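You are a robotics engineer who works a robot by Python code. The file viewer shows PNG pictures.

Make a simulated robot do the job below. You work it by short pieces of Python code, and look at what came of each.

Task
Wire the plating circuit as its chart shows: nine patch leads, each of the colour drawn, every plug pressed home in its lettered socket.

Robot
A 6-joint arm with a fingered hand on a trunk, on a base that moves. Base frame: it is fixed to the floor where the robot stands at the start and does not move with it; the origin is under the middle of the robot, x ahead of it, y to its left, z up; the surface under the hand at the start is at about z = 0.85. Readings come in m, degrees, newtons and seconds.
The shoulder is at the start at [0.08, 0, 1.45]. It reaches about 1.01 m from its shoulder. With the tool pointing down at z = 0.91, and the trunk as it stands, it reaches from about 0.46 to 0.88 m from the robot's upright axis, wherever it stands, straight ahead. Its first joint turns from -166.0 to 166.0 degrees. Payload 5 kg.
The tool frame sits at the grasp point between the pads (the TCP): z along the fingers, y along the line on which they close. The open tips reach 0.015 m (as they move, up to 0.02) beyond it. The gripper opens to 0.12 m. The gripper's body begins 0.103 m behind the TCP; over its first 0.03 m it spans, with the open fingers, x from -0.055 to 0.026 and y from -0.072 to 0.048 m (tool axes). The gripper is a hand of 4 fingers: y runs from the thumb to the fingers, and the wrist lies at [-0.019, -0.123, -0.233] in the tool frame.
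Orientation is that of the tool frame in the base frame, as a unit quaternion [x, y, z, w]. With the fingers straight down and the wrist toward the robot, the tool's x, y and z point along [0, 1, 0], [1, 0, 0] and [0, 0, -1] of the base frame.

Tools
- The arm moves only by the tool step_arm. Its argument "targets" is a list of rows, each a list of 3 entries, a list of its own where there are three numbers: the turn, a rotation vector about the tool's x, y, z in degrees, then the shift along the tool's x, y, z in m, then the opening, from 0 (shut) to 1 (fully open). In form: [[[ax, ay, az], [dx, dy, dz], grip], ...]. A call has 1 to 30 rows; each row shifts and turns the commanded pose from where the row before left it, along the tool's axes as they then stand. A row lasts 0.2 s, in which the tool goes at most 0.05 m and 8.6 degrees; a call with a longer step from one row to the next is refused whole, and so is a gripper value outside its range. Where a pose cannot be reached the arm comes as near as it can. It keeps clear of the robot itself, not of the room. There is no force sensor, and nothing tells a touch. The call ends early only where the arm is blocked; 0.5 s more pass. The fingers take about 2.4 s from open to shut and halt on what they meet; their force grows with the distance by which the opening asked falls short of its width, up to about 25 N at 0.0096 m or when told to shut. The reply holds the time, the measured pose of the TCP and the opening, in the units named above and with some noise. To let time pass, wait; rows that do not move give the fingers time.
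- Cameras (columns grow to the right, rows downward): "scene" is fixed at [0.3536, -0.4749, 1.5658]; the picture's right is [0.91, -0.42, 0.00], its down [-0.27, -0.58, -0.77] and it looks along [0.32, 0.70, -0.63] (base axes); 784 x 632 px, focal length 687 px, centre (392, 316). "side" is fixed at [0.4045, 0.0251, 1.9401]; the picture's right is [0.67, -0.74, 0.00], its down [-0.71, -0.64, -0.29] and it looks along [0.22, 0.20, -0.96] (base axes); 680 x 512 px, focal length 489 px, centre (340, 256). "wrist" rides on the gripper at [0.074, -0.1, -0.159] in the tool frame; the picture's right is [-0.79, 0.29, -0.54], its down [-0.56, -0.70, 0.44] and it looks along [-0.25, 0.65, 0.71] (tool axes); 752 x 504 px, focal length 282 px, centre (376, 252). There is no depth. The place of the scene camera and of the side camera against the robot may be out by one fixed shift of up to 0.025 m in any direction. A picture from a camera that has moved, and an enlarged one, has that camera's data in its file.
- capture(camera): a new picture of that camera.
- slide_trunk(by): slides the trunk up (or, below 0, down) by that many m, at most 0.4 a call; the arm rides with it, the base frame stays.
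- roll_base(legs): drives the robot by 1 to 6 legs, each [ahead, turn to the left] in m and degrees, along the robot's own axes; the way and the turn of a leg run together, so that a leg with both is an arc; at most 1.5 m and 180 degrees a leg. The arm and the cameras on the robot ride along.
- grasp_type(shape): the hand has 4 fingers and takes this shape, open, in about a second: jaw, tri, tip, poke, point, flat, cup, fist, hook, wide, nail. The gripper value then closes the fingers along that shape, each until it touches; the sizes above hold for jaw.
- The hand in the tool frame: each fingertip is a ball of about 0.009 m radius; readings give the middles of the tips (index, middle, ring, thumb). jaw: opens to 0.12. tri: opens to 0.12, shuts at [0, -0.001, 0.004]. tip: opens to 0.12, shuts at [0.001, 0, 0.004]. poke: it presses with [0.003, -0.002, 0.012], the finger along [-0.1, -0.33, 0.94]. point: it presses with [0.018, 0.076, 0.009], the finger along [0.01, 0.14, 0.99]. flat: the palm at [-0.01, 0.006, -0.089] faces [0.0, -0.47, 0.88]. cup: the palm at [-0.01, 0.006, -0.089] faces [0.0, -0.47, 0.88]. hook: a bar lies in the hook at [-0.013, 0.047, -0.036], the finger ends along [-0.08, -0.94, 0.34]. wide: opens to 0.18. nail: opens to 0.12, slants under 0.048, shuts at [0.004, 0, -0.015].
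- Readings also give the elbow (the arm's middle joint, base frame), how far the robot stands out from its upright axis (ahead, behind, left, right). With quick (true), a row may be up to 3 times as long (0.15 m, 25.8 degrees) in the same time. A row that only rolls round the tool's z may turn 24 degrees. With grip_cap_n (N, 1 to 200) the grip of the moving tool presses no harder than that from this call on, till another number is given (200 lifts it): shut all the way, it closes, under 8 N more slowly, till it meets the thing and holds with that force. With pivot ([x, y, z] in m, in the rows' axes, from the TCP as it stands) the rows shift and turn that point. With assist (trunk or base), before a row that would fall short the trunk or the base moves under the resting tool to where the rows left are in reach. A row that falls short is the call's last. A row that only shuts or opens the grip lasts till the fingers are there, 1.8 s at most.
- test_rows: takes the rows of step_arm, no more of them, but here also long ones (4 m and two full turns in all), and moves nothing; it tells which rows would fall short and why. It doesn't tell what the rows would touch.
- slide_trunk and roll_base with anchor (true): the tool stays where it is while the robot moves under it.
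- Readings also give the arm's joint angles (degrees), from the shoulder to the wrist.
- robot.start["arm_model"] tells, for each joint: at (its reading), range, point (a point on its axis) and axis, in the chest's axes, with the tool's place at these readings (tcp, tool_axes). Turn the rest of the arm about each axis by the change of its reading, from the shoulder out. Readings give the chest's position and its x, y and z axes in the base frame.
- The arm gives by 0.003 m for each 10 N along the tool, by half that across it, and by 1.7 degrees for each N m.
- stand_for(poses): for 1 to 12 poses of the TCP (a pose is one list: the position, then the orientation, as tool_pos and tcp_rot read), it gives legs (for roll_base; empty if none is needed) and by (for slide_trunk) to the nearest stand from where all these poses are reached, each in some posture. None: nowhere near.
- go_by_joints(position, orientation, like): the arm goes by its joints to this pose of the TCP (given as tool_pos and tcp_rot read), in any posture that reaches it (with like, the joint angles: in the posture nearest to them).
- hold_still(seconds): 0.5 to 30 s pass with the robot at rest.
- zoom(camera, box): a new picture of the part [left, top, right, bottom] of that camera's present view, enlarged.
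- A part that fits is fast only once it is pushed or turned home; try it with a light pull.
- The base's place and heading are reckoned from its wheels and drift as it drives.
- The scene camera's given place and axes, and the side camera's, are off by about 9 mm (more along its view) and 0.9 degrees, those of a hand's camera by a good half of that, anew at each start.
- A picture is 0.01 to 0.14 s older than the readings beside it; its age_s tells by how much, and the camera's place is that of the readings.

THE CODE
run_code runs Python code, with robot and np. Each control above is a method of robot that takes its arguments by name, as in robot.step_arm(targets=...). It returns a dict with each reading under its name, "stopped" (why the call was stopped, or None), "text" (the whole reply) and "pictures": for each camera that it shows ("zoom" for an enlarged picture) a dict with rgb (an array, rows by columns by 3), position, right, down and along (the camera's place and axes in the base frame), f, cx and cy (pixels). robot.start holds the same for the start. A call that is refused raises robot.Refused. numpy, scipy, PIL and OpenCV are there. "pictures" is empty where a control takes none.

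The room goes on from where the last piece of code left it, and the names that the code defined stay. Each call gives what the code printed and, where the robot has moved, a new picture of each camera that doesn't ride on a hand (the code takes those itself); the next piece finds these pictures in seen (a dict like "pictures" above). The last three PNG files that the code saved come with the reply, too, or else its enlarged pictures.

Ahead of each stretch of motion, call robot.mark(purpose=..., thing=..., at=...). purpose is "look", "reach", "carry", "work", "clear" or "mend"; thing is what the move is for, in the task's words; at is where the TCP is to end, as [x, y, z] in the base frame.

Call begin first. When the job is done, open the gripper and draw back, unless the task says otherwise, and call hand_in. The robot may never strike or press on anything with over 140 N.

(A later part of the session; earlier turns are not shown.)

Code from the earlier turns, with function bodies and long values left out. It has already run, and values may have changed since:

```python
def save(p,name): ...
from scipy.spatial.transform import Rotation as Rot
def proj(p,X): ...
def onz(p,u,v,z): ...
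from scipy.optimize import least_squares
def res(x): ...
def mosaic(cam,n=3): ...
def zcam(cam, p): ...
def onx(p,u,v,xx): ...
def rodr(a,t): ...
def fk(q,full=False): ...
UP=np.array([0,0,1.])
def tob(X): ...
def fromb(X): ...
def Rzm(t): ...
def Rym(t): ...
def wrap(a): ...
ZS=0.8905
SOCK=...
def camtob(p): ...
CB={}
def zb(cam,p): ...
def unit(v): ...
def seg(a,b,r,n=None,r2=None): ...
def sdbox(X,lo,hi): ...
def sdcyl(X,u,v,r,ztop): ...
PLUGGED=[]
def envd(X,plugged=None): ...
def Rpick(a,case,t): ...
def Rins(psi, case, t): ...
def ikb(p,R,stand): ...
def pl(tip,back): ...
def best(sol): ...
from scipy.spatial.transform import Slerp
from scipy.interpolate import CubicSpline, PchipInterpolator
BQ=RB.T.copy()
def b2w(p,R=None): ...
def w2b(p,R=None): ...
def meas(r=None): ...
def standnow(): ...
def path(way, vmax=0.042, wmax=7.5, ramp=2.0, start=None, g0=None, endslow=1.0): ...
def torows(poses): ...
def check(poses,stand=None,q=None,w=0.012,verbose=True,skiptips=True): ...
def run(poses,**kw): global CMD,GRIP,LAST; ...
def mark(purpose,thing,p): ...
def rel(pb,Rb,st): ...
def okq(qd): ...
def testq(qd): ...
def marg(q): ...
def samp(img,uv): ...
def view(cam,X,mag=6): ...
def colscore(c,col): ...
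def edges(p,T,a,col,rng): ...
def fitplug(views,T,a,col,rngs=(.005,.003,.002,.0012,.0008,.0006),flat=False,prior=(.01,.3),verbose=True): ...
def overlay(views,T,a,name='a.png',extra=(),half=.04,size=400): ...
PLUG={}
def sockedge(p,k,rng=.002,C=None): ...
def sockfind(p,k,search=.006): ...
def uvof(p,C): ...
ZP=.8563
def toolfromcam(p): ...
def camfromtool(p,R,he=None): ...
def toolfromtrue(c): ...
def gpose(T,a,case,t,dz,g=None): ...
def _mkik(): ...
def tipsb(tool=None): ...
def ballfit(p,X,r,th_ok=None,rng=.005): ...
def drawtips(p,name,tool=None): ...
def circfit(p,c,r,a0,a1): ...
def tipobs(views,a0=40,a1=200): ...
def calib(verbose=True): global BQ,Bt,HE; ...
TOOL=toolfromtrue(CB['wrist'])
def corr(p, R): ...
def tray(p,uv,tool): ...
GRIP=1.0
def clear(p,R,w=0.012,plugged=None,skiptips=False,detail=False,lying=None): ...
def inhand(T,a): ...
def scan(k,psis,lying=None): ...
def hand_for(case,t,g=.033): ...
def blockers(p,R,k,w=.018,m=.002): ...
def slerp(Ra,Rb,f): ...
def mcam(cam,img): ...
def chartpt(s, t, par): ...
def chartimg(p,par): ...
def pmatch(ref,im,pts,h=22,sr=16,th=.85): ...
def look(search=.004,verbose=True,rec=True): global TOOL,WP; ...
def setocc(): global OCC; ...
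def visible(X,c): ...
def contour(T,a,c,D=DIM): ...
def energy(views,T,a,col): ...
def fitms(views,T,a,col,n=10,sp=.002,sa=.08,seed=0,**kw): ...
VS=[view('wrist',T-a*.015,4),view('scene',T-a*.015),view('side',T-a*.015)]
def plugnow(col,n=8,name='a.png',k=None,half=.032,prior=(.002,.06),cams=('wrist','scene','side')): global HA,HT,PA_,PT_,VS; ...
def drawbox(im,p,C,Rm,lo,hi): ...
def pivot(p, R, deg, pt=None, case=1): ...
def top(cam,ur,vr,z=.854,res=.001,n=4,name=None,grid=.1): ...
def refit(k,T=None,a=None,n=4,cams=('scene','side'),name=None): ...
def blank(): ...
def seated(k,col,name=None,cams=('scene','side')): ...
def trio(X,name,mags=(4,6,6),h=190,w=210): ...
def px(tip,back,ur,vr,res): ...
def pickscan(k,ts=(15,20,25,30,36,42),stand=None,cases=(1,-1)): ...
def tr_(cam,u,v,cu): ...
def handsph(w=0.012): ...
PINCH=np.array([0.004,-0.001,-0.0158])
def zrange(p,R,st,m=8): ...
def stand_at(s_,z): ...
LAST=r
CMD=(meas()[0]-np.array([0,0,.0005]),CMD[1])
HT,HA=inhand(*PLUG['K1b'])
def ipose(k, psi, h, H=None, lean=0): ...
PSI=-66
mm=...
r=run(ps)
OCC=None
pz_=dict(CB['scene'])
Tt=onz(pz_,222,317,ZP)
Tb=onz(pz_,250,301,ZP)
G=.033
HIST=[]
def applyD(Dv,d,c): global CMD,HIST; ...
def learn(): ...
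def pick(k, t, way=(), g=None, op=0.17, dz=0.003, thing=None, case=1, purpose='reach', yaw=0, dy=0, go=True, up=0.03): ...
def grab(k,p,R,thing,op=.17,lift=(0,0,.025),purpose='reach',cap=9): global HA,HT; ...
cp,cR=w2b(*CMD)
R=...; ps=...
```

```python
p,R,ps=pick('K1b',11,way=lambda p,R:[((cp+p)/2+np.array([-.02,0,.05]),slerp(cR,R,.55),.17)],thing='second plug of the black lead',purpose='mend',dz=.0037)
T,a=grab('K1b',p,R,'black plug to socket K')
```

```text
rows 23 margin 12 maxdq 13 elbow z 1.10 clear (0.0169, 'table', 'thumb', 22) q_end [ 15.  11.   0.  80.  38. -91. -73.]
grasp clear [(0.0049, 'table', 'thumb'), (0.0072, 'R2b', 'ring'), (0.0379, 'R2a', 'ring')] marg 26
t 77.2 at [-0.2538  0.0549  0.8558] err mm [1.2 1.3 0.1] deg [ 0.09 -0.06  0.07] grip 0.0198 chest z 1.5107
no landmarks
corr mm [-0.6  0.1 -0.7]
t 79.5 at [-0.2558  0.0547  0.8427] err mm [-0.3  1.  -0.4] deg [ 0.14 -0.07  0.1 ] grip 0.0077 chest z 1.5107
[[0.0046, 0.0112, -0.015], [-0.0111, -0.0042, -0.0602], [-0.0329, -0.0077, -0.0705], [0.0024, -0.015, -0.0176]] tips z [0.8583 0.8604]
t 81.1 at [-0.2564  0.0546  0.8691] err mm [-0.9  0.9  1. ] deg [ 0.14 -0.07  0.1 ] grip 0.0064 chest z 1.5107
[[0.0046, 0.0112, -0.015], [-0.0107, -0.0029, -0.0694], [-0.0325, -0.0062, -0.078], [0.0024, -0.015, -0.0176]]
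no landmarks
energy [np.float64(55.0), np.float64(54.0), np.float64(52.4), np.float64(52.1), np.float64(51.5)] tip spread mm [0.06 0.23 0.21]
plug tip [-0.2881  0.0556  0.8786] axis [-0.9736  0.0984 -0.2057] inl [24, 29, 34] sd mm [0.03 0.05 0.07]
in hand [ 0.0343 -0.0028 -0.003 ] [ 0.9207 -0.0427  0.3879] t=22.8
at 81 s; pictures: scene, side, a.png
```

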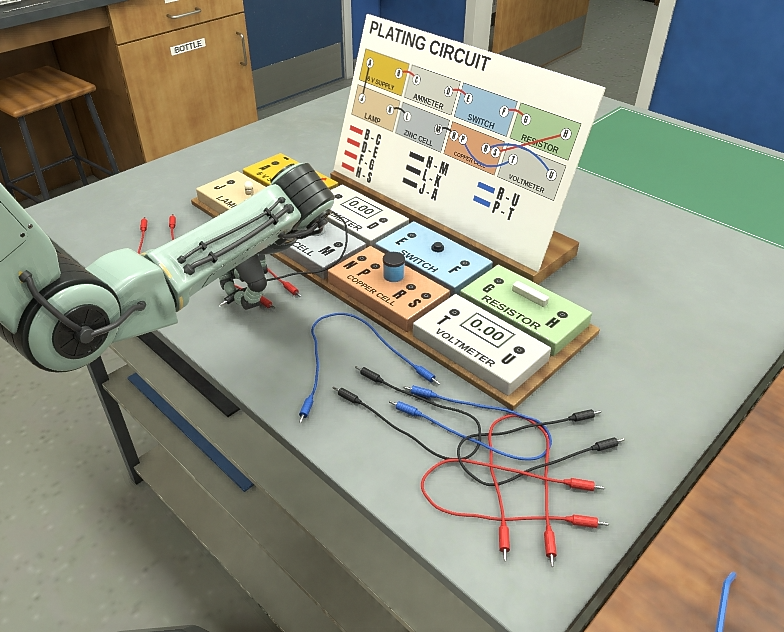

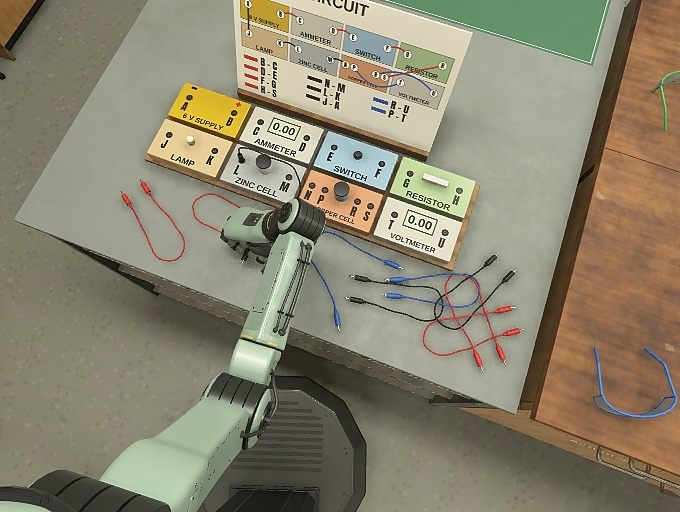

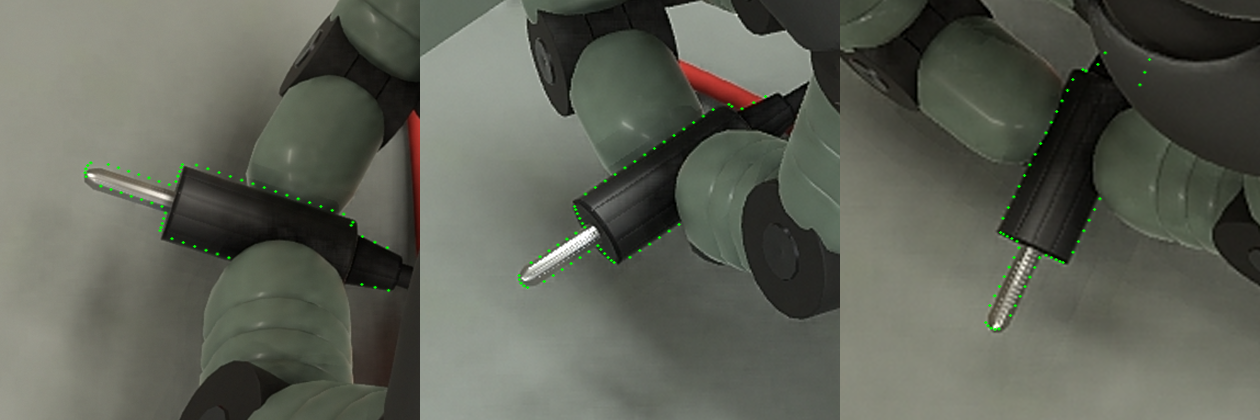

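```python
PSI=92;p,R=ipose('K',PSI,.007);cp,cR=w2b(*CMD)
print(clear(*ipose('K',PSI,-.0138),.014,detail=True))
way=[(np.array([-.245,.10,.915]),slerp(cR,R,.25),0),(np.array([-.19,.20,.955]),slerp(cR,R,.7),0),(p+UP*.018+np.array([-.012,0,0]),R,0),(p,R,0)]
ps=path(way,vmax=.028,wmax=6.5);mm,_,cl,_=check(ps);assert mm>3 and cl[0]>.004
mark('carry','black plug to socket K',p)
r=run(ps);learn();print(r['fingertips'])
T,a=plugnow('K',k='K',prior=(.003,.12));save(view('scene',np.array([-.10,.14,.92]),3),'b.png')
```

```text
[(0.0094, 'lamp', 'index'), (0.0098, 'mod', 'thumb'), (0.013, 'pL', 'thumb'), (0.0289, 'table', 'cam')]
rows 17 margin 23 maxdq 14 elbow z 1.10 clear (0.0161, 'pL', 'thumb', 16) q_end [  -7.   15.    0.   66.   64.  -17. -141.]
t 84.9 at [-0.0403  0.2278  0.9306] err mm [-1.4  0.7  2.6] deg [ 0.25 -0.14  0.14] grip 0.0063 chest z 1.5107
[[0.0046, 0.0112, -0.015], [-0.0107, -0.0029, -0.0694], [-0.0325, -0.0062, -0.078], [0.003, -0.0147, -0.0173]]
sockets - chart 18 / 18 res 0.15 cam shift [-0.49  0.94  0.33] [-0.03  0.02 -0.03] sd [0.88 1.1  0.74]
energy [np.float64(44.7), np.float64(44.7), np.float64(44.7), np.float64(44.6), np.float64(44.6)] tip spread mm [0.01 0.01 0.  ]
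plug tip [-0.0561  0.2239  0.9005] axis [-0.0382 -0.0253 -0.9989] inl [48, 3, 20] sd mm [0.06 0.05 0.04]
in hand [ 0.0342 -0.004  -0.0039] [ 0.9337 -0.0718  0.3507] t=20.6 ('rel K mm', array([-1.1 , -1.12,  9.98]), 'lean', array([-2.2, -1.5]))
at 85 s; pictures: scene, side, a.png, b.png
```

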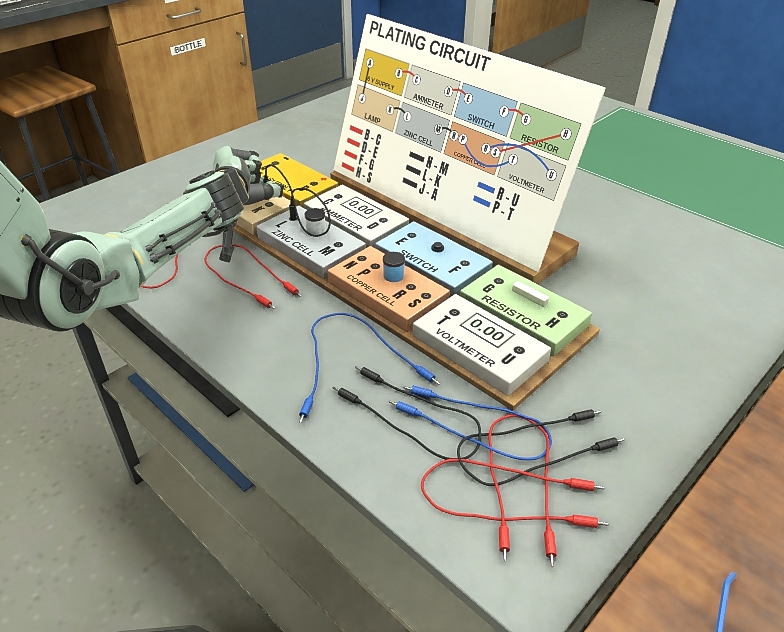

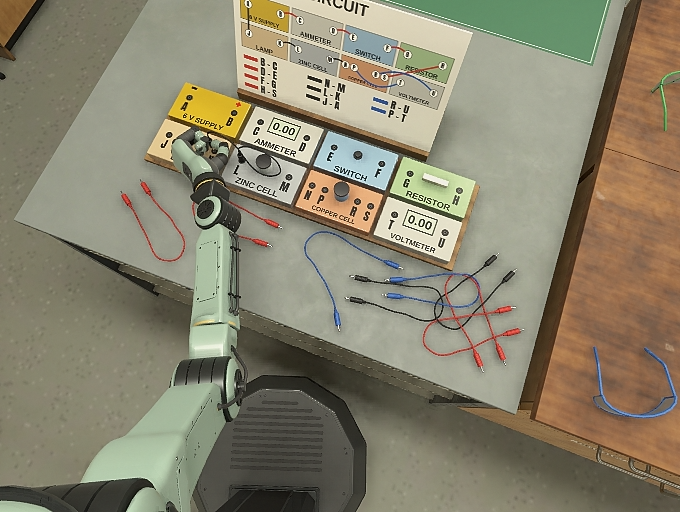

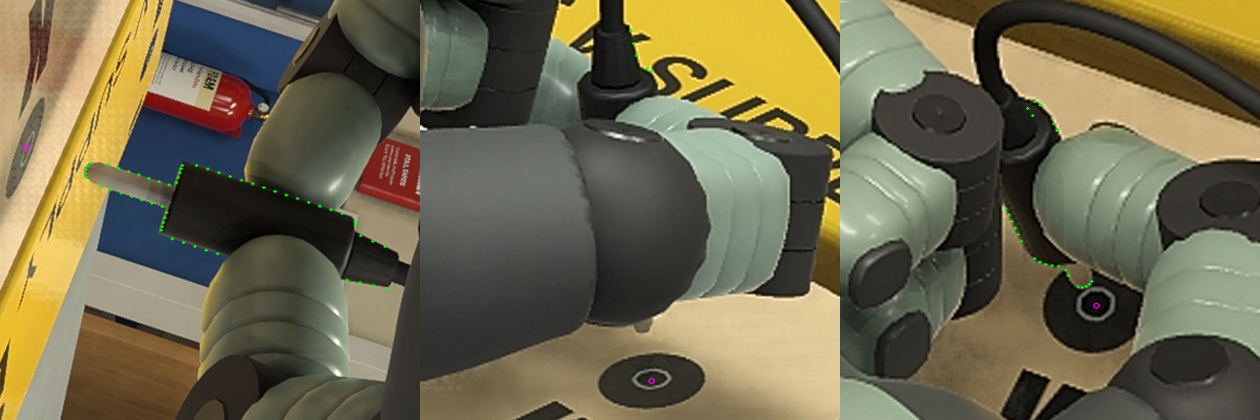

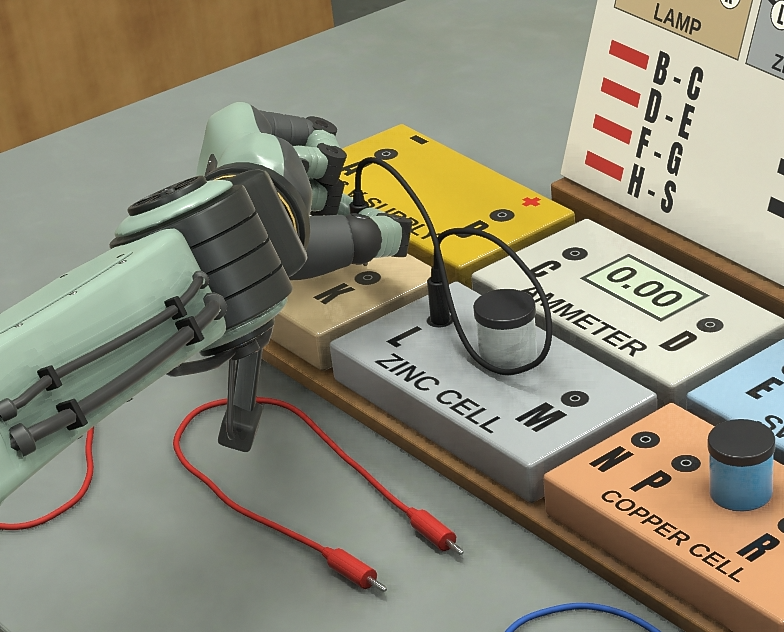

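```python
def zerr(): return (BQ@(meas()[0]-CMD[0]))[2]
def psinow(): return np.degrees(np.arctan2(TOOL[1][1,1],TOOL[1][0,1]))
def feed(k,thing,psi=None,lean=0,depth=.007):
    psi=psinow() if psi is None else psi
    p,R=ipose(k,psi,.002,lean=lean);pc,Rc=corr(p,R);z0=zerr()
    ax=-(Rc@HA)
    ps=path([(pc,Rc,0),(pc-UP*(.002+depth),Rc,0)],vmax=.0035,wmax=3);mm,_,cl,_=check(ps);assert mm>1
    mark('work',thing,ps[-1][0]);r=run(ps);print('give mm %.1f'%((zerr()-z0)*1e3),r['fingertips'][0],r['fingertips'][3])
def press(k,thing,col,by,turn=0,cap=22,side=(0,0)):
    pc,Rc=w2b(*CMD);ax=HT-HA*((HT-PINCH)@HA)
    p2,R2=pivot(pc+np.array([side[0],side[1],-by]),Rc,turn,ax)
    ps=path([(p2,R2,0)],vmax=.004,wmax=3);mm,_,cl,_=check(ps);assert mm>1
    mark('work',thing,p2);r=run(ps,grip_cap_n=cap);print(r['fingertips'][0],r['fingertips'][3])
    return plugnow(col,k=k,prior=(.004,.08))
feed('K','black plug into socket K')
T,a=plugnow('K',k='K',prior=(.003,.08))
```

```text
rows 7 margin 2 maxdq 9 elbow z 1.13 clear (0.0108, 'lamp', 'index', 6) q_end [  -7.   15.    0.   60.   92.  -15. -170.]
t 86.6 at [-0.039   0.2287  0.9138] err mm [0.5 0.9 1.2] deg [0.09 0.4  0.16] grip 0.0061 chest z 1.5107
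give mm -0.5 [0.0049, 0.0112, -0.0141] [0.0033, -0.0146, -0.0187]
sockets - chart 19 / 19 res 0.15 cam shift [-0.19  0.56  1.21] [-0.05  0.04  0.07] sd [0.78 0.89 0.59]
energy [np.float64(32.7), np.float64(32.2), np.float64(32.2), np.float64(32.2), np.float64(32.2)] tip spread mm [0.09 0.07 0.06]
plug tip [-0.0541  0.2255  0.8844] axis [-0.01   -0.0058 -0.9999] inl [41, 6, 10] sd mm [0.07 0.06 0.05]
in hand [ 0.0335 -0.0037 -0.0037] [ 0.9346 -0.0761  0.3476] t=20.4 ('rel K mm', array([ 0.86,  0.46, -6.08]), 'lean', array([-0.6, -0.3]))
at 87 s; pictures: scene, side, a.png
```

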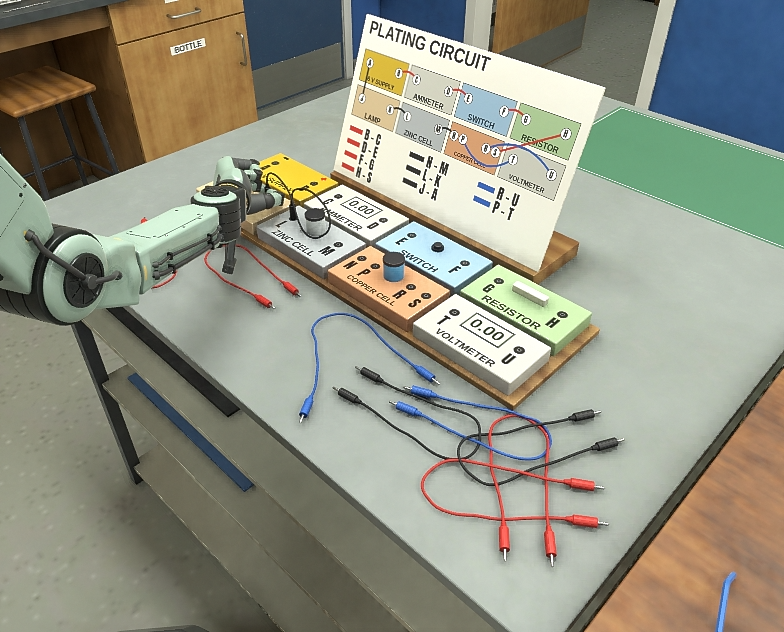

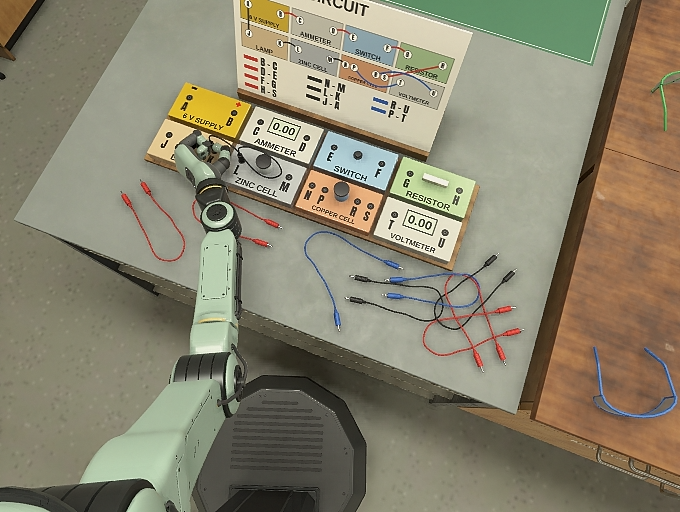

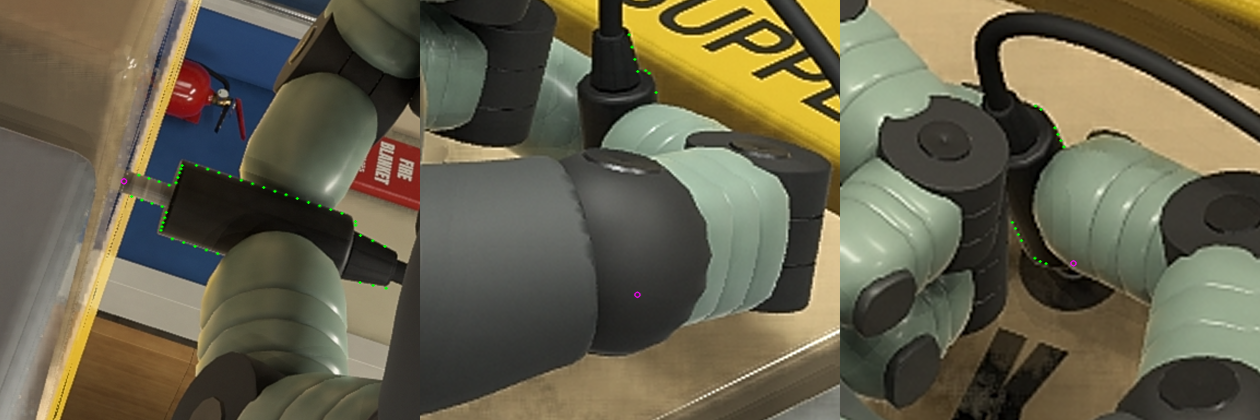

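```python
T,a=press('K','black plug into socket K','K',.0135,turn=5,side=(-.0005,-.0003))
print('zerr',zerr())
```

```text
rows 6 margin 3 maxdq 4 elbow z 1.13 clear (0.0009, 'mod', 'thumb', 5) q_end [  -6.   16.    0.   59.   78.  -17. -153.]
t 88.1 at [-0.0395  0.2283  0.9079] err mm [ 0.8  0.8 10.1] deg [ 0.26 -0.56 -0.08] grip 0.0055 chest z 1.509
[0.006, 0.0111, -0.0137] [-0.0003, -0.0119, -0.0181]
sockets - chart 18 / 18 res 0.19 cam shift [0.   1.27 0.92] [-0.06  0.16  0.01] sd [1.02 1.03 0.7 ]
energy [np.float64(20.8), np.float64(20.6), np.float64(20.5), np.float64(20.0), np.float64(19.8)] tip spread mm [0.05 0.04 0.05]
plug tip [-0.0548  0.2251  0.8825] axis [-0.0483 -0.0797 -0.9956] inl [32, 0, 4] sd mm [0.13 0.11 0.08]
in hand [ 0.0297 -0.0046 -0.0034] [ 0.9154 -0.1507  0.3732] t=22.2 ('rel K mm', array([ 0.23,  0.11, -7.98]), 'lean', array([-2.8, -4.6]))
zerr 0.010072396740810693
at 88 s; pictures: scene, side, a.png
```

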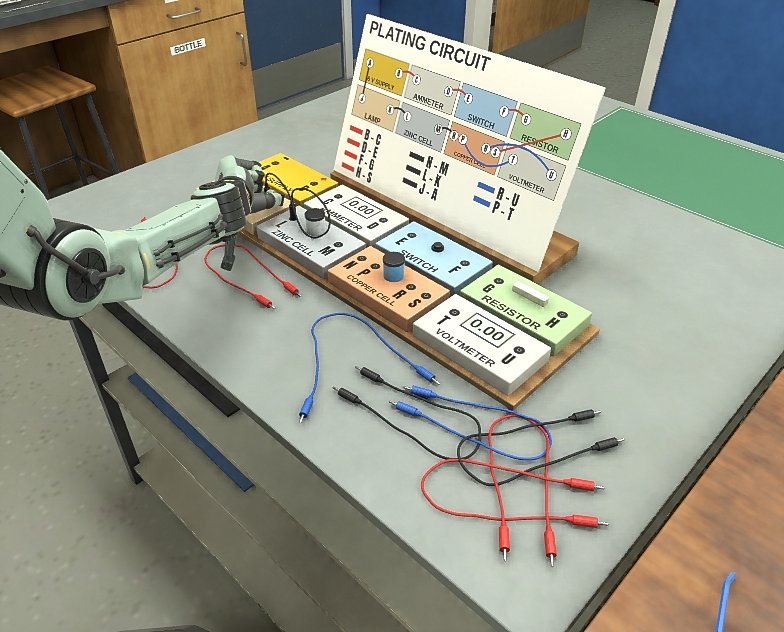

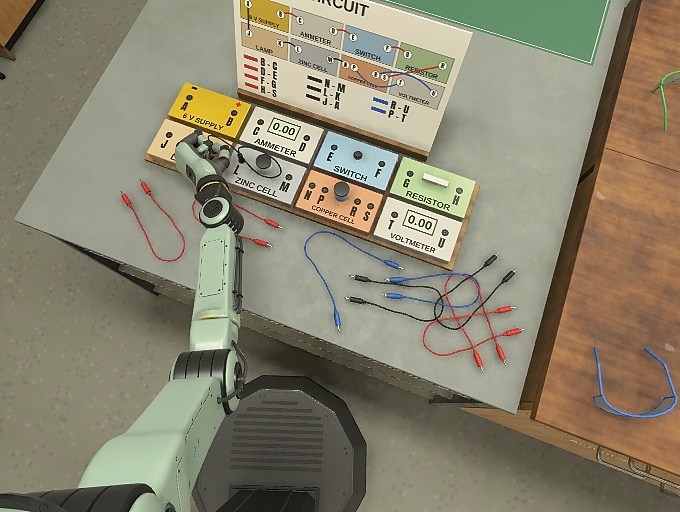

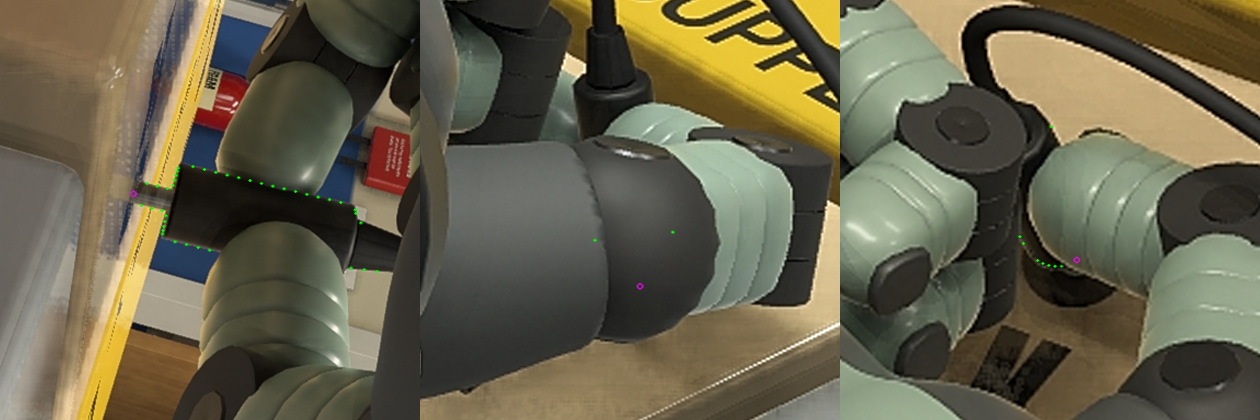

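```python
T,a=press('K','black plug into socket K','K',0.0,turn=0,side=(-.0018,-.0028))
print('zerr',zerr())
```

```text
rows 3 margin 19 maxdq 2 elbow z 1.13 clear (0.0009, 'mod', 'thumb', 0) q_end [  -6.   16.    0.   59.   77.  -17. -153.]
t 89.2 at [-0.0418  0.2261  0.9018] err mm [0.3 1.4 4. ] deg [ 0.27  0.11 -0.11] grip 0.0047 chest z 1.5095
[0.0055, 0.0113, -0.0141] [0.0009, -0.0126, -0.0175]
sockets - chart 19 / 19 res 0.18 cam shift [0.09 0.19 0.25] [-0.09  0.04 -0.04] sd [0.88 1.03 0.69]
energy [np.float64(15.0), np.float64(14.8), np.float64(14.7), np.float64(14.6), np.float64(14.4)] tip spread mm [0.53 0.39 0.02]
plug tip [-0.0509  0.228   0.8772] axis [ 0.0992  0.064  -0.993 ] inl [21, 1, 4] sd mm [0.19 0.15 0.09]
in hand [ 0.0277 -0.0003  0.0018] [ 0.8533 -0.0114  0.5213] t=31.4 ('rel K mm', array([  4.11,   2.98, -13.25]), 'lean', array([5.7, 3.7]))
zerr 0.003970497094943045
at 89 s; pictures: scene, side, a.png
```

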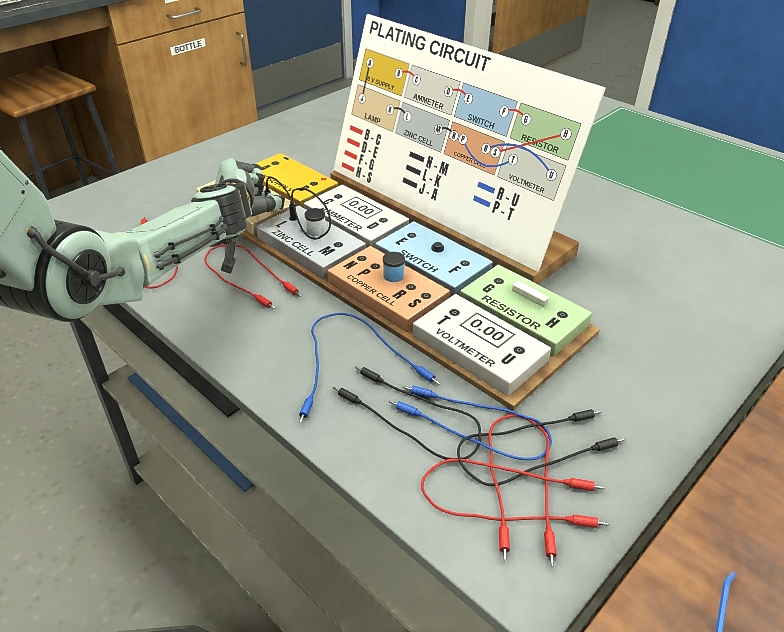

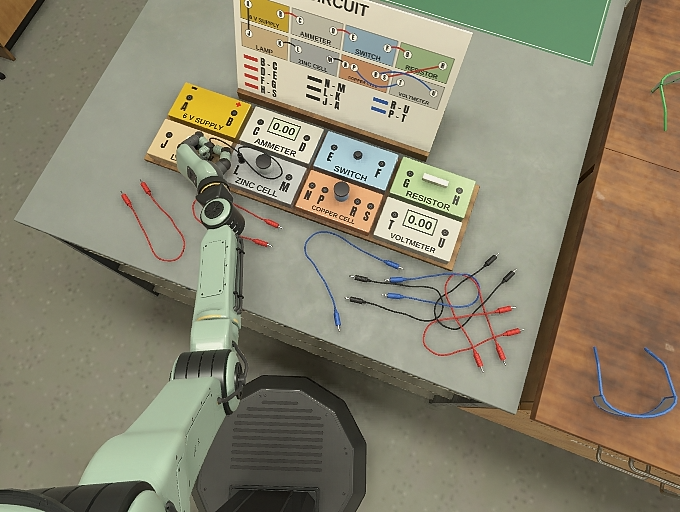

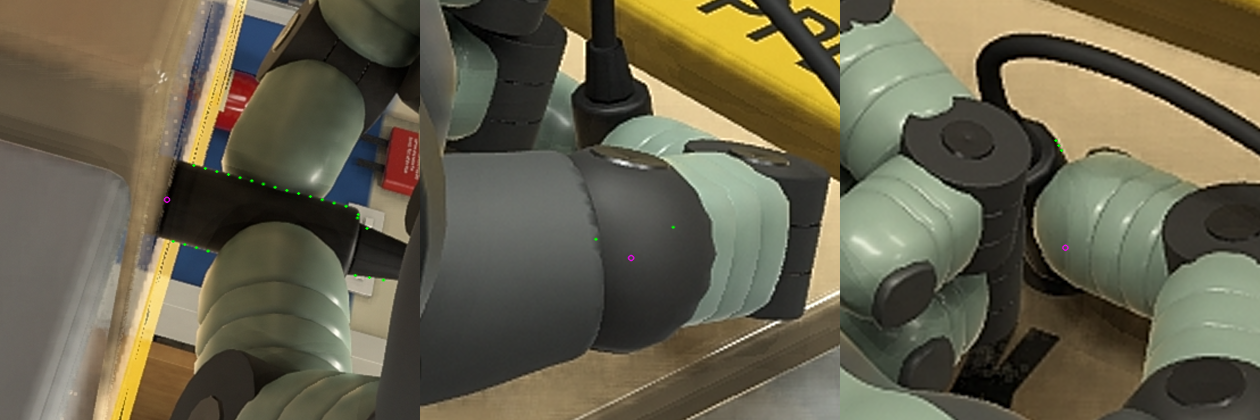

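```python
def setocc():
    global OCC
    ft=np.array(LAST['fingertips']);w=round(max(ft[0,1]-ft[3,1]-.015,.004),3)
    S,nm=handsph(w);S=S.copy();nm=np.array(nm);ok=(nm!='cam')
    S[nm=='wrist',3]=.045;S[(nm=='palm')&(S[:,3]>.03),3]=.033;S[:,3]-=.0005
    for n,i in(('index',0),('thumb',3)):
        j=np.where(nm==n)[0];d=ft[i]-S[j[-1],:3];S[j,:3]+=d*np.linspace(0,1,len(j))[:,None]
    OCC=(TOOL[0]+S[ok,:3]@TOOL[1].T,S[ok,3])
def insock(k,col,name='a.png',d0=None):
    # plug whose pin is in socket k: depth and lean
    global HT,HA,VS
    look();setocc();VS=[view(c,SOCK[k]+UP*.012,4 if c=='wrist' else 6) for c in('wrist','scene','side')];out=[]
    for dd in(.005,.008,.011,.0138):
        for l in((0,0),(.06,0),(-.06,0),(0,.06),(0,-.06)):
            a=unit([l[0],l[1],-1]);T=SOCK[k]+a*dd;out.append((energy(VS,T,a,col),T,a))
    out.sort(key=lambda x:-x[0]);res=[]
    for e,T,a in out[:5]+[(0,SOCK[k]-UP*dd,-UP) for dd in(.006,.009,.0138)]:
        for rg in(.002,.001,.0006,.0005):
            Es=[edges(p,T,a,col,rg) for p in VS];T0,a0=T,a
            def pose(x): aa=unit([x[0],x[1],-1]);return SOCK[k]+np.r_[x[3:5],0]+aa*x[2],aa
            def f(x):
                TT,aa=pose(x);Q=Rot.align_vectors([aa],[a0])[0].as_matrix();r=[]
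                for p,e in zip(VS,Es):
                    if len(e['X']): r.append(((proj(p,(e['X']-T0)@Q.T+TT)-e['uv'])*e['n']).sum(1)/e['sc']/max(rg/5,1.5e-4))
                r=np.concatenate(r+[np.zeros(1)]);return np.r_[np.sign(r)*np.sqrt(2*np.log1p(r*r/2)),x[:2]/.06,x[3:5]/.0003,(x[2]-dd0)/.004]
            dd0=(SOCK[k]-T)[2]/-a[2];s=least_squares(f,np.r_[a[:2]/-a[2],dd0,0,0],x_scale=[.05,.05,1e-3,1e-3,1e-3]);T,a=pose(s.x)
        res.append((energy(VS,T,a,col),T,a))
    res.sort(key=lambda x:-x[0]);e,T,a=res[0];HT,HA=inhand(T,a)
    print(k,'depth mm %.1f'%((ZS-T[2])*1e3),'lean',np.round(np.degrees(a[:2]),1),'mouth off',np.round((T+a*(ZS-T[2])/a[2]-SOCK[k])[:2]*1e3,1),'E',[(round(r[0]),round((ZS-r[1][2])*1e3,1)) for r in res[:4]],'in hand',HT,'t=%.0f'%np.degrees(np.arctan2(HA[2],HA[0])))
    overlay(VS,T,a,name,half=.032,size=380);return T,a
def pull(k,col):
    pc,Rc=w2b(*CMD);z=w2b(*meas())[0][2];p2=pc+UP*(zerr()+.0014)
    mark('work','light pull on the plug in socket '+k,p2);run(path([(p2,Rc,0)],vmax=.004));print('hand rose mm %.1f'%((w2b(*meas())[0][2]-z)*1e3))
    return insock(k,col)
T,a=pull('K','K')
```

```text
t 90.1 at [-0.041   0.2246  0.9029] err mm [ 1.1 -0.1 -0.3] deg [ 0.    0.06 -0.15] grip 0.0045 chest z 1.5101
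hand rose mm 1.1
sockets - chart 19 / 19 res 0.19 cam shift [-0.01  0.64  0.6 ] [-0.03 -0.01 -0.04] sd [0.86 0.99 0.67]
K depth mm 13.8 lean [0.7 0.8] mouth off [0.3 0.2] E [(19, np.float64(13.8)), (18, np.float64(13.3)), (18, np.float64(13.3)), (17, np.float64(13.2))] in hand [ 0.0302 -0.0023 -0.0008] t=26
at 90 s; pictures: scene, side, a.png
```

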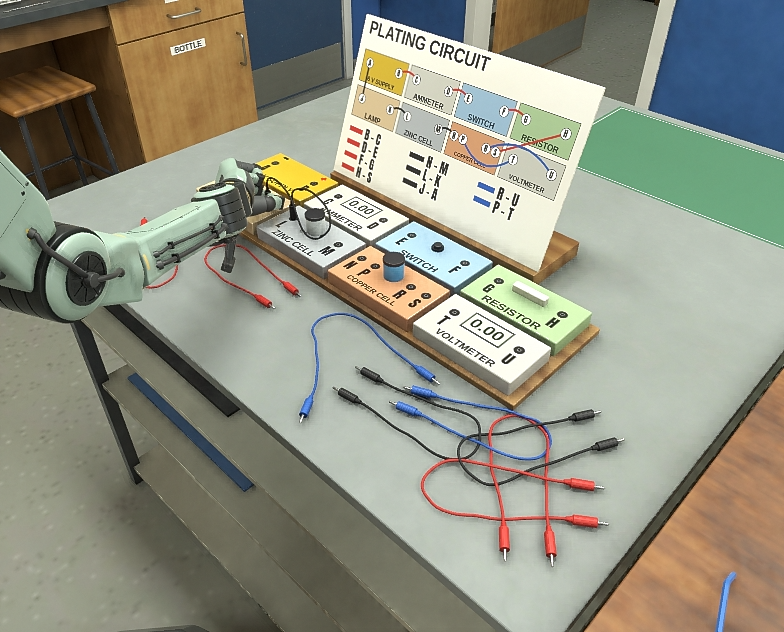

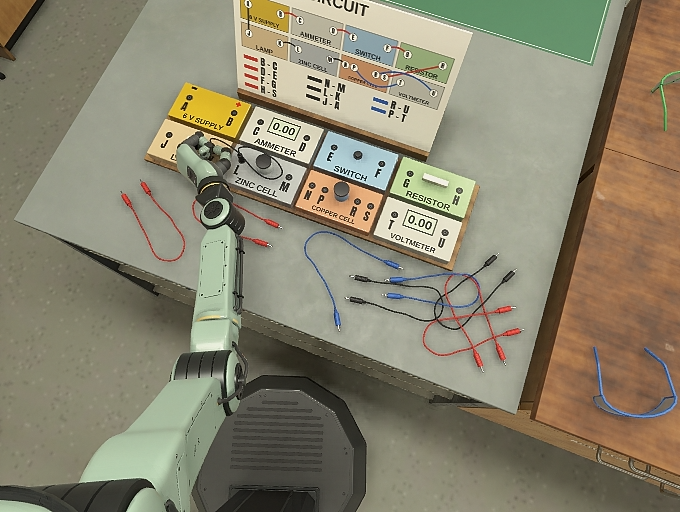

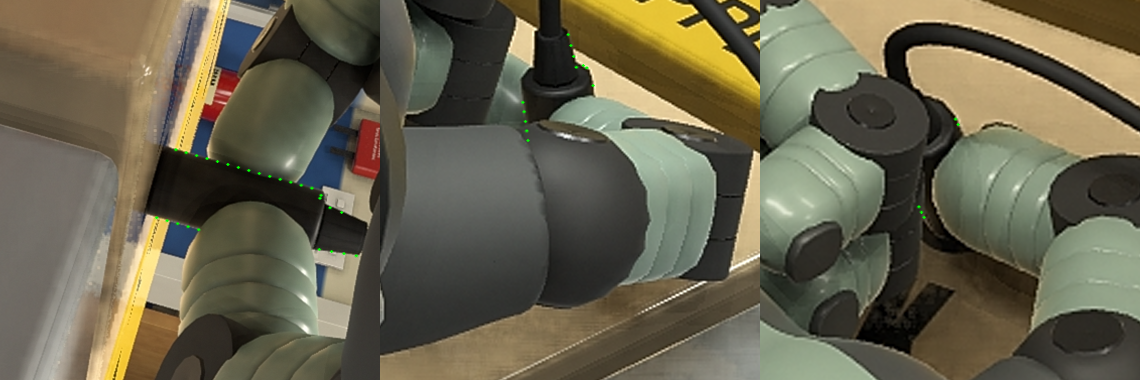

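```python
PLUGGED.append('K');PLUG.pop('K1b');OCC=None
refit('B1b');refit('B1a')
s_=standnow()
for t in(10,14,18):
    p,R=gpose(*PLUG['B1b'],1,t,.004);print(t,[(z,round(best(ikb(p,R,s_[:3]+(z,))))) for z in(1.48,1.51,1.53,1.55,1.56)],np.round(np.degrees(ikb(p,R,s_[:3]+(1.555,)))),clear(p,R,.02,skiptips=True,detail=True,lying={kk:v for kk,v in PLUG.items() if kk!='B1b'})[:2])
H=(np.array([0.0336,-0.0050,-0.0028]),unit([0.955,-0.09,0.28]))
for k in 'RU':
  for psi in((105,110,115,120,125,130,135,140) if k=='R' else (30,45,60,75,90)):
    p,R=ipose(k,psi,-.0138,H,lean=4);so=ikb(p,R,s_[:3]+(1.48,));print(k,psi,zrange(p,R,s_),np.round(np.degrees(so)).tolist(),clear(p,R,.014,detail=True)[:3])
blank()
```

```text
B1b energy [np.float64(71.6), np.float64(71.0), np.float64(70.8), np.float64(70.8), np.float64(70.8)] tip spread mm [0.02 0.02 0.04]
plug tip [-0.3429 -0.2013  0.8564] axis [-0.8521 -0.5233  0.0016] inl [61, 51] sd mm [0.03 0.03 0.07]
B1a energy [np.float64(65.8), np.float64(65.8), np.float64(65.4), np.float64(65.2), np.float64(64.2)] tip spread mm [0.14 0.01 0.24]
plug tip [-0.1584 -0.2875  0.8561] axis [-0.0388 -0.9992 -0.0088] inl [62, 40] sd mm [0.04 0.04 0.07]
10 [(1.48, -10), (1.51, -5), (1.53, -1), (1.55, 3), (1.56, 4)] [[  36.   18.    0.   60.   18. -111. -134.]
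 [  36.   18.    0.   60. -162.  111.   46.]] [(0.0052, 'table', 'thumb'), (0.0099, 'K2b', 'thumb')]
14 [(1.48, -10), (1.51, -5), (1.53, -2), (1.55, 2), (1.56, 4)] [[  35.   20.    0.   56.   17. -112. -132.]
 [  35.   20.    0.   56. -163.  112.   48.]] [(0.005, 'table', 'thumb'), (0.0093, 'K2b', 'thumb')]
18 [(1.48, -11), (1.51, -6), (1.53, -2), (1.55, 2), (1.56, 5)] [[  34.   22.    0.   51.   15. -111. -130.]
 [  34.   22.    0.   51. -165.  111.   50.]] [(0.0047, 'table', 'thumb'), (0.0087, 'K2b', 'thumb')]
R 105 124-154 [[43.0, 19.0, 0.0, 59.0, 80.0, -76.0, -173.0], [43.0, 19.0, 0.0, 59.0, -100.0, 76.0, 7.0]] [(-0.008, 'cu', 'index'), (0.0076, 'mod', 'thumb'), (0.0158, 'table', 'cam')]
R 110 124-154 [[44.0, 23.0, 0.0, 53.0, 79.0, -81.0, -176.0], [44.0, 23.0, 0.0, 53.0, -101.0, 81.0, 4.0]] [(-0.0053, 'cu', 'index'), (0.0076, 'mod', 'thumb'), (0.0158, 'table', 'cam')]
R 115 124-152 [[44.0, 27.0, 0.0, 46.0, 78.0, -85.0, 180.0], [44.0, 27.0, 0.0, 46.0, -102.0, 85.0, -0.0]] [(-0.0025, 'cu', 'index'), (0.0076, 'mod', 'thumb'), (0.0158, 'table', 'cam')]
R 120 124-148 [[44.0, 32.0, 0.0, 36.0, 76.0, -89.0, 175.0], [44.0, 32.0, 0.0, 36.0, -104.0, 89.0, -5.0]] [(0.0002, 'cu', 'index'), (0.0076, 'mod', 'thumb'), (0.0158, 'table', 'cam')]
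R 125 124-146 [[44.0, 41.0, 0.0, 18.0, 74.0, -91.0, 165.0], [44.0, 41.0, 0.0, 18.0, -106.0, 91.0, -15.0]] [(0.0028, 'cu', 'index'), (0.0056, 'board', 'cam'), (0.0076, 'mod', 'thumb')]
R 130 126-144 [] [(-0.0074, 'mod', 'cam'), (0.0011, 'board', 'cam'), (0.0048, 'cu', 'index')]
R 135 138-142 [] [(-0.0239, 'mod', 'cam'), (0.0011, 'board', 'cam'), (0.0068, 'cu', 'index')]
R 140 None [] [(-0.0239, 'mod', 'cam'), (0.0011, 'board', 'cam'), (0.0082, 'cu', 'index')]
U 30 124-156 [[37.0, 7.0, 0.0, 75.0, -32.0, -6.0, -41.0], [37.0, 7.0, 0.0, 75.0, 148.0, 6.0, 139.0]] [(0.0076, 'mod', 'thumb'), (0.0158, 'table', 'cam'), (0.0326, 'board', 'thumb')]
U 45 124-156 [[45.0, 7.0, 0.0, 75.0, 74.0, -21.0, -151.0], [45.0, 7.0, 0.0, 75.0, -106.0, 21.0, 29.0]] [(0.0076, 'mod', 'thumb'), (0.0158, 'table', 'cam'), (0.0326, 'board', 'thumb')]
U 60 124-156 [[53.0, 11.0, 0.0, 70.0, 81.0, -42.0, -163.0], [53.0, 11.0, 0.0, 70.0, -99.0, 42.0, 17.0]] [(0.0076, 'mod', 'thumb'), (0.0158, 'table', 'cam'), (0.0326, 'board', 'thumb')]
U 75 124-156 [[58.0, 19.0, 0.0, 59.0, 82.0, -61.0, -171.0], [58.0, 19.0, 0.0, 59.0, -98.0, 61.0, 9.0]] [(0.0077, 'mod', 'thumb'), (0.0158, 'table', 'cam'), (0.0326, 'board', 'thumb')]
U 90 124-150 [[61.0, 30.0, 0.0, 39.0, 81.0, -77.0, 179.0], [61.0, 30.0, 0.0, 39.0, -99.0, 77.0, -1.0]] [(0.0081, 'mod', 'thumb'), (0.0158, 'table', 'cam'), (0.0326, 'board', 'thumb')]
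at 90 s; pictures: z.png
```

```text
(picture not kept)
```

```python
for k in('K2a','K2b','B2a','B2b'): refit(k,n=2)
def fake_plug(u,v,az): a=np.array([np.cos(np.radians(az)),np.sin(np.radians(az)),0]);return np.array([u,v,ZP])+a*.033,a
TASK={k:gpose(*PLUG[k],1,15,.004) for k in('B1b','K2b','B2b','K3a','R3a','R4a')}
TASK['2nd130']=gpose(*fake_plug(-.27,-.1,130),1,15,.004);TASK['2nd180']=gpose(*fake_plug(-.27,-.15,180),1,15,.004);TASK['2nd90']=gpose(*fake_plug(-.27,-.1,90),1,15,.004)
for k,psi,l in(('R',122,4),('S',120,4),('T',95,4),('U',55,4),('P',45,6),('H',22,12),('G',40,12),('F',50,12)): TASK[k]=ipose(k,psi,-.0138,H,lean=l)
def mb(p,R,st,br):
    so=ikb(p,R,st);return marg(so[br]) if so else -99
def zr(p,R,st,br,m=8):
    zs=[z for z in np.arange(1.24,1.561,.02) if mb(p,R,tuple(st[:3])+(z,),br)>m];return '%d-%d'%(round(zs[0]*100),round(zs[-1]*100)) if zs else '-'
for st_ in[standnow()[:3],(-.738,-.14,90),(-.738,-.3,90),(-.738,-.42,90),(-.738,-.3,20),(-.738,-.3,-30)]:
    print(np.round(st_,2))
    for br in(0,1): print('  ',br,' '.join('%s:%s'%(k,zr(*v,st_,br)) for k,v in TASK.items()))
blank()
```

```text
K2a energy [np.float64(63.7), np.float64(63.5), np.float64(63.3)] tip spread mm [0.01 0.   0.01]
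plug tip [-0.2175 -0.1764  0.8564] axis [-0.1316  0.9913 -0.0024] inl [48, 53] sd mm [0.03 0.03 0.06]
K2b energy [np.float64(66.1), np.float64(66.0), np.float64(66.0)] tip spread mm [0.01 0.   0.  ]
plug tip [-0.2682 -0.1836  0.8564] axis [-0.1412  0.99   -0.0056] inl [48, 41] sd mm [0.03 0.03 0.07]
B2a energy [np.float64(-25.8), np.float64(-25.9), np.float64(-27.0)] tip spread mm [5.94 0.18 0.29]
plug tip [-0.1878 -0.2473  0.8563] axis [-0.4055  0.9141 -0.0022] inl [16, 0] sd mm [0.3  0.26 0.4 ]
B2b energy [np.float64(72.0), np.float64(71.8), np.float64(71.7)] tip spread mm [0.01 0.   0.01]
plug tip [-0.2324 -0.2591  0.8564] axis [-0.2646  0.9644  0.0017] inl [66, 43] sd mm [0.03 0.03 0.06]
[-0.74 -0.14 19.27]
   0 B1b:- K2b:128-156 B2b:130-156 K3a:124-148 R3a:134-148 R4a:- 2nd130:134-156 2nd180:152-156 2nd90:126-136 R:124-136 S:124-136 T:124-142 U:124-148 P:124-156 H:124-152 G:124-154 F:124-152
   1 B1b:- K2b:128-156 B2b:130-156 K3a:124-148 R3a:134-148 R4a:- 2nd130:134-156 2nd180:152-156 2nd90:- R:124-148 S:124-148 T:124-154 U:124-156 P:124-156 H:134-152 G:154-156 F:150-156
[-0.74 -0.14 90.  ]
   0 B1b:152-152 K2b:124-156 B2b:124-156 K3a:124-132 R3a:124-130 R4a:- 2nd130:132-156 2nd180:148-152 2nd90:124-156 R:124-128 S:124-128 T:124-138 U:124-144 P:124-156 H:124-142 G:124-146 F:124-146
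   1 B1b:- K2b:124-156 B2b:124-156 K3a:124-132 R3a:124-130 R4a:- 2nd130:132-156 2nd180:148-152 2nd90:146-156 R:124-136 S:124-134 T:124-146 U:124-152 P:138-156 H:132-142 G:146-148 F:140-148
[-0.74 -0.3  90.  ]
   0 B1b:154-156 K2b:124-156 B2b:124-156 K3a:124-140 R3a:136-142 R4a:- 2nd130:126-156 2nd180:146-156 2nd90:124-156 R:124-136 S:124-136 T:124-142 U:124-156 P:124-154 H:124-144 G:124-148 F:124-148
   1 B1b:- K2b:142-156 B2b:124-156 K3a:124-140 R3a:136-142 R4a:- 2nd130:126-156 2nd180:146-156 2nd90:- R:124-144 S:124-144 T:124-152 U:124-156 P:124-154 H:124-144 G:132-148 F:142-148
[-0.74 -0.42 90.  ]
   0 B1b:150-154 K2b:124-156 B2b:124-156 K3a:130-142 R3a:142-146 R4a:- 2nd130:124-156 2nd180:138-156 2nd90:124-156 R:124-138 S:124-138 T:124-146 U:124-152 P:124-148 H:124-144 G:124-146 F:124-144
   1 B1b:150-154 K2b:- B2b:140-156 K3a:130-142 R3a:142-146 R4a:- 2nd130:136-156 2nd180:138-156 2nd90:- R:124-146 S:124-146 T:124-154 U:146-156 P:124-148 H:124-144 G:124-146 F:124-144
[-0.74 -0.3  20.  ]
   0 B1b:156-156 K2b:124-156 B2b:126-156 K3a:132-152 R3a:144-154 R4a:- 2nd130:126-156 2nd180:146-156 2nd90:126-156 R:124-142 S:124-142 T:124-146 U:124-156 P:124-156 H:124-154 G:124-156 F:124-156
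   1 B1b:156-156 K2b:152-156 B2b:128-156 K3a:132-152 R3a:144-154 R4a:- 2nd130:130-156 2nd180:146-156 2nd90:- R:124-152 S:124-154 T:124-156 U:134-156 P:124-156 H:124-154 G:124-156 F:136-156
[ -0.74  -0.3  -30.  ]
   0 B1b:154-156 K2b:124-156 B2b:124-156 K3a:136-152 R3a:148-156 R4a:- 2nd130:124-156 2nd180:142-156 2nd90:124-156 R:124-142 S:124-142 T:124-148 U:124-154 P:124-154 H:124-152 G:124-154 F:124-152
   1 B1b:154-156 K2b:- B2b:138-156 K3a:136-152 R3a:148-156 R4a:- 2nd130:140-156 2nd180:142-156 2nd90:- R:124-152 S:124-154 T:124-156 U:148-156 P:124-154 H:124-152 G:124-154 F:124-152
at 90 s; pictures: z.png
```

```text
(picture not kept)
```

```python
def armfor(pc,qw,q):
    # chest-frame TCP position with given wrist joints
    q=q.copy();q[4:]=qw
    for it in range(12):
        p,R,pts,axs=fk(q,True);e=pc-p
        if e@e<1e-11: break
        J=np.cross(axs[:3],p-pts[:3]).T;q[[0,1,3]]+=np.clip(np.linalg.solve(J.T@J+1e-6*np.eye(3),J.T@e),-.3,.3)
    return q,R
def pathj(way,vmax=0.04,wmax=7.5,jmax=13,ramp=2.0,endslow=1.0,g0=None,stand=None,start=None,q=None,br=0):
    st=stand or standnow();Q=Rzm(np.radians(st[2]));o=np.array([st[0],st[1],st[3]]);p0,R0_=start or w2b(*CMD);g0=GRIP if g0 is None else g0
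    q=np.radians(LAST['joint angles']) if q is None else q;q=min(ikb(p0,R0_,st),key=lambda x:np.abs(x-q).sum())
    ps=[p0]+[w[0] for w in way];gs=[g0]+[w[2] for w in way];qs=[q[4:]]
    for w in way:
        if w[1] is None: qs.append(None)
        elif np.ndim(w[1])==1: qs.append(np.radians(w[1]))
        else:
            so=ikb(w[0],w[1],st);assert so,('unreachable',w[0]);qs.append(so[br if len(w)<4 else w[3]][4:])
    d=np.r_[0,np.cumsum([np.linalg.norm(ps[i+1]-ps[i])+1e-4 for i in range(len(way))])];kn=[i for i,x in enumerate(qs) if x is not None]
    W=np.array([[np.interp(d[i],d[kn],[qs[j][c] for j in kn]) for c in range(3)] for i in range(len(ps))])
    dt=[max(np.linalg.norm(ps[i+1]-ps[i])/vmax,np.degrees(np.abs(W[i+1]-W[i]).max())/10,abs(gs[i+1]-gs[i])/0.085,1e-3)**0.75 for i in range(len(way))]
    s=np.r_[0,np.cumsum(dt)];fp=PchipInterpolator(s,np.array(ps));fw=PchipInterpolator(s,W);S=np.linspace(0,s[-1],200);QQ=[];RR=[]
    for x in S: q,R=armfor(Q.T@(fp(x)-o),fw(x),q);QQ.append(q);RR.append(Q@R)
    Rr=Rot.from_matrix(np.array(RR));Gg=np.interp(S,s,gs)
    c=np.maximum.reduce([np.linalg.norm(np.diff(fp(S),axis=0),axis=1)/vmax,np.degrees((Rr[:-1].inv()*Rr[1:]).magnitude())/wmax,np.degrees(np.abs(np.diff(QQ,axis=0)).max(1))/jmax,np.abs(np.diff(Gg))/0.085])+1e-9
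    L=np.r_[0,np.cumsum(c)];T=L[-1];l=np.linspace(0,T,2001);lm=(l[1:]+l[:-1])/2
    v=np.minimum.reduce([np.ones_like(lm),np.sqrt(2*lm/ramp),np.sqrt(2*(T-lm)/(ramp*endslow))]);tt=np.r_[0,np.cumsum(np.diff(l)/v)];n=max(1,int(np.ceil(tt[-1])))
    Si=np.clip(np.interp(np.interp(np.arange(1,n+1)*tt[-1]/n,tt,l),L,S),0,S[-1]);out=list(zip(fp(Si),Slerp(S,Rr)(Si).as_matrix(),np.interp(Si,s,gs)))
    if way[-1][1] is not None and np.ndim(way[-1][1])==2: out[-1]=(way[-1][0],way[-1][1],way[-1][2])
    return out
def release(k,thing,back=.035,up=.018,op=.17,dirn=None):
    cp,cR=w2b(*CMD);hd=unit(np.r_[-cR[:2,2],0]) if dirn is None else dirn;pb=cp+hd*back+UP*up
    ps=[(cp,cR,op)]+path([(cp+hd*back*.5+UP*up*.35,cR,op),(pb,cR,op)],g0=op,vmax=.018);check(ps,skiptips=False)
    mark('clear',thing,pb);run(ps);learn()
def trunk(z,anchor=False):
    global LAST,CMD,HIST
    z0=LAST['chest position'][2];by=float(np.clip(z-standnow()[3],*LAST['trunk travel left (down, up)']));m0=meas()
    r=robot.slide_trunk(by=by,anchor=anchor) if anchor else robot.slide_trunk(by=by);LAST=r
    if not anchor: CMD=(CMD[0]+np.array([0,0,by]),CMD[1])
    HIST=[];p,R=meas();print('trunk',r['chest position'][2],r['stopped'],'at',w2b(p),'err mm',np.round(BQ@(p-CMD[0])*1e3,1),'deg',np.round(np.degrees(BQ@Rot.from_matrix(R@CMD[1].T).as_rotvec()),2));learn()
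release('K','black plug in socket K')
mark('reach','first plug of the blue lead',w2b(*CMD)[0]+UP*.05)
trunk(1.561)
look();setocc();seated('K','K');seated('L','K')
p,R=gpose(*PLUG['B1b'],1,14,.0037);cp,cR=w2b(*CMD)
ps=pathj([(np.array([-.17,.13,.99]),None,.17),(np.array([-.28,-.10,.93]),None,.17),(p+UP*.012,R,.17)],endslow=3);check(ps)
print([np.round(x[0],3) for x in ps[-5:]]);print(robot.test_rows(targets=torows(ps))['text'][:400]);blank()
```

```text
rows 6 margin 23 maxdq 7 elbow z 1.11 clear (-0.0013, 'pK', 'middle', 0) q_end [  -8.    9.    0.   73.   56.  -19. -131.]
t 92.5 at [-0.0768  0.2222  0.9227] err mm [ 0.2 -0.2  1.5] deg [ 0.    0.06 -0.15] grip 0.021 chest z 1.5102
trunk 1.5613 None at [-0.076   0.2213  0.9726] err mm [ 0.9 -0.9  0.2] deg [-0.01  0.07 -0.13]
sockets BCJ chart 28 / 28 res 0.23 cam shift [-0.25  0.68  0.59] [-0.04 -0.05  0.03] sd [0.11 0.3  0.18]
K depth mm 13.8 off [-0.5 -0.8] lean [-0.8 -0.4] E 36
L depth mm 14.0 off [1.  1.1] lean [0.8 2.1] E 37
rows 20 margin 2 maxdq 8 elbow z 1.15 clear (0.0167, 'table', 'thumb', 19) q_end [  35.   20.    0.   58.   17. -113. -131.]
[array([-0.313, -0.177,  0.863]), array([-0.314, -0.181,  0.859]), array([-0.315, -0.182,  0.857]), array([-0.315, -0.183,  0.856]), array([-0.315, -0.183,  0.856])]
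every row is in reach
fingertips at the last pose, as now bent (base frame): [[0.507, 0.163, 0.872], [0.541, 0.168, 0.908], [0.559, 0.184, 0.913], [0.539, 0.14, 0.874]]
at 94 s; pictures: scene, side, z.png
```

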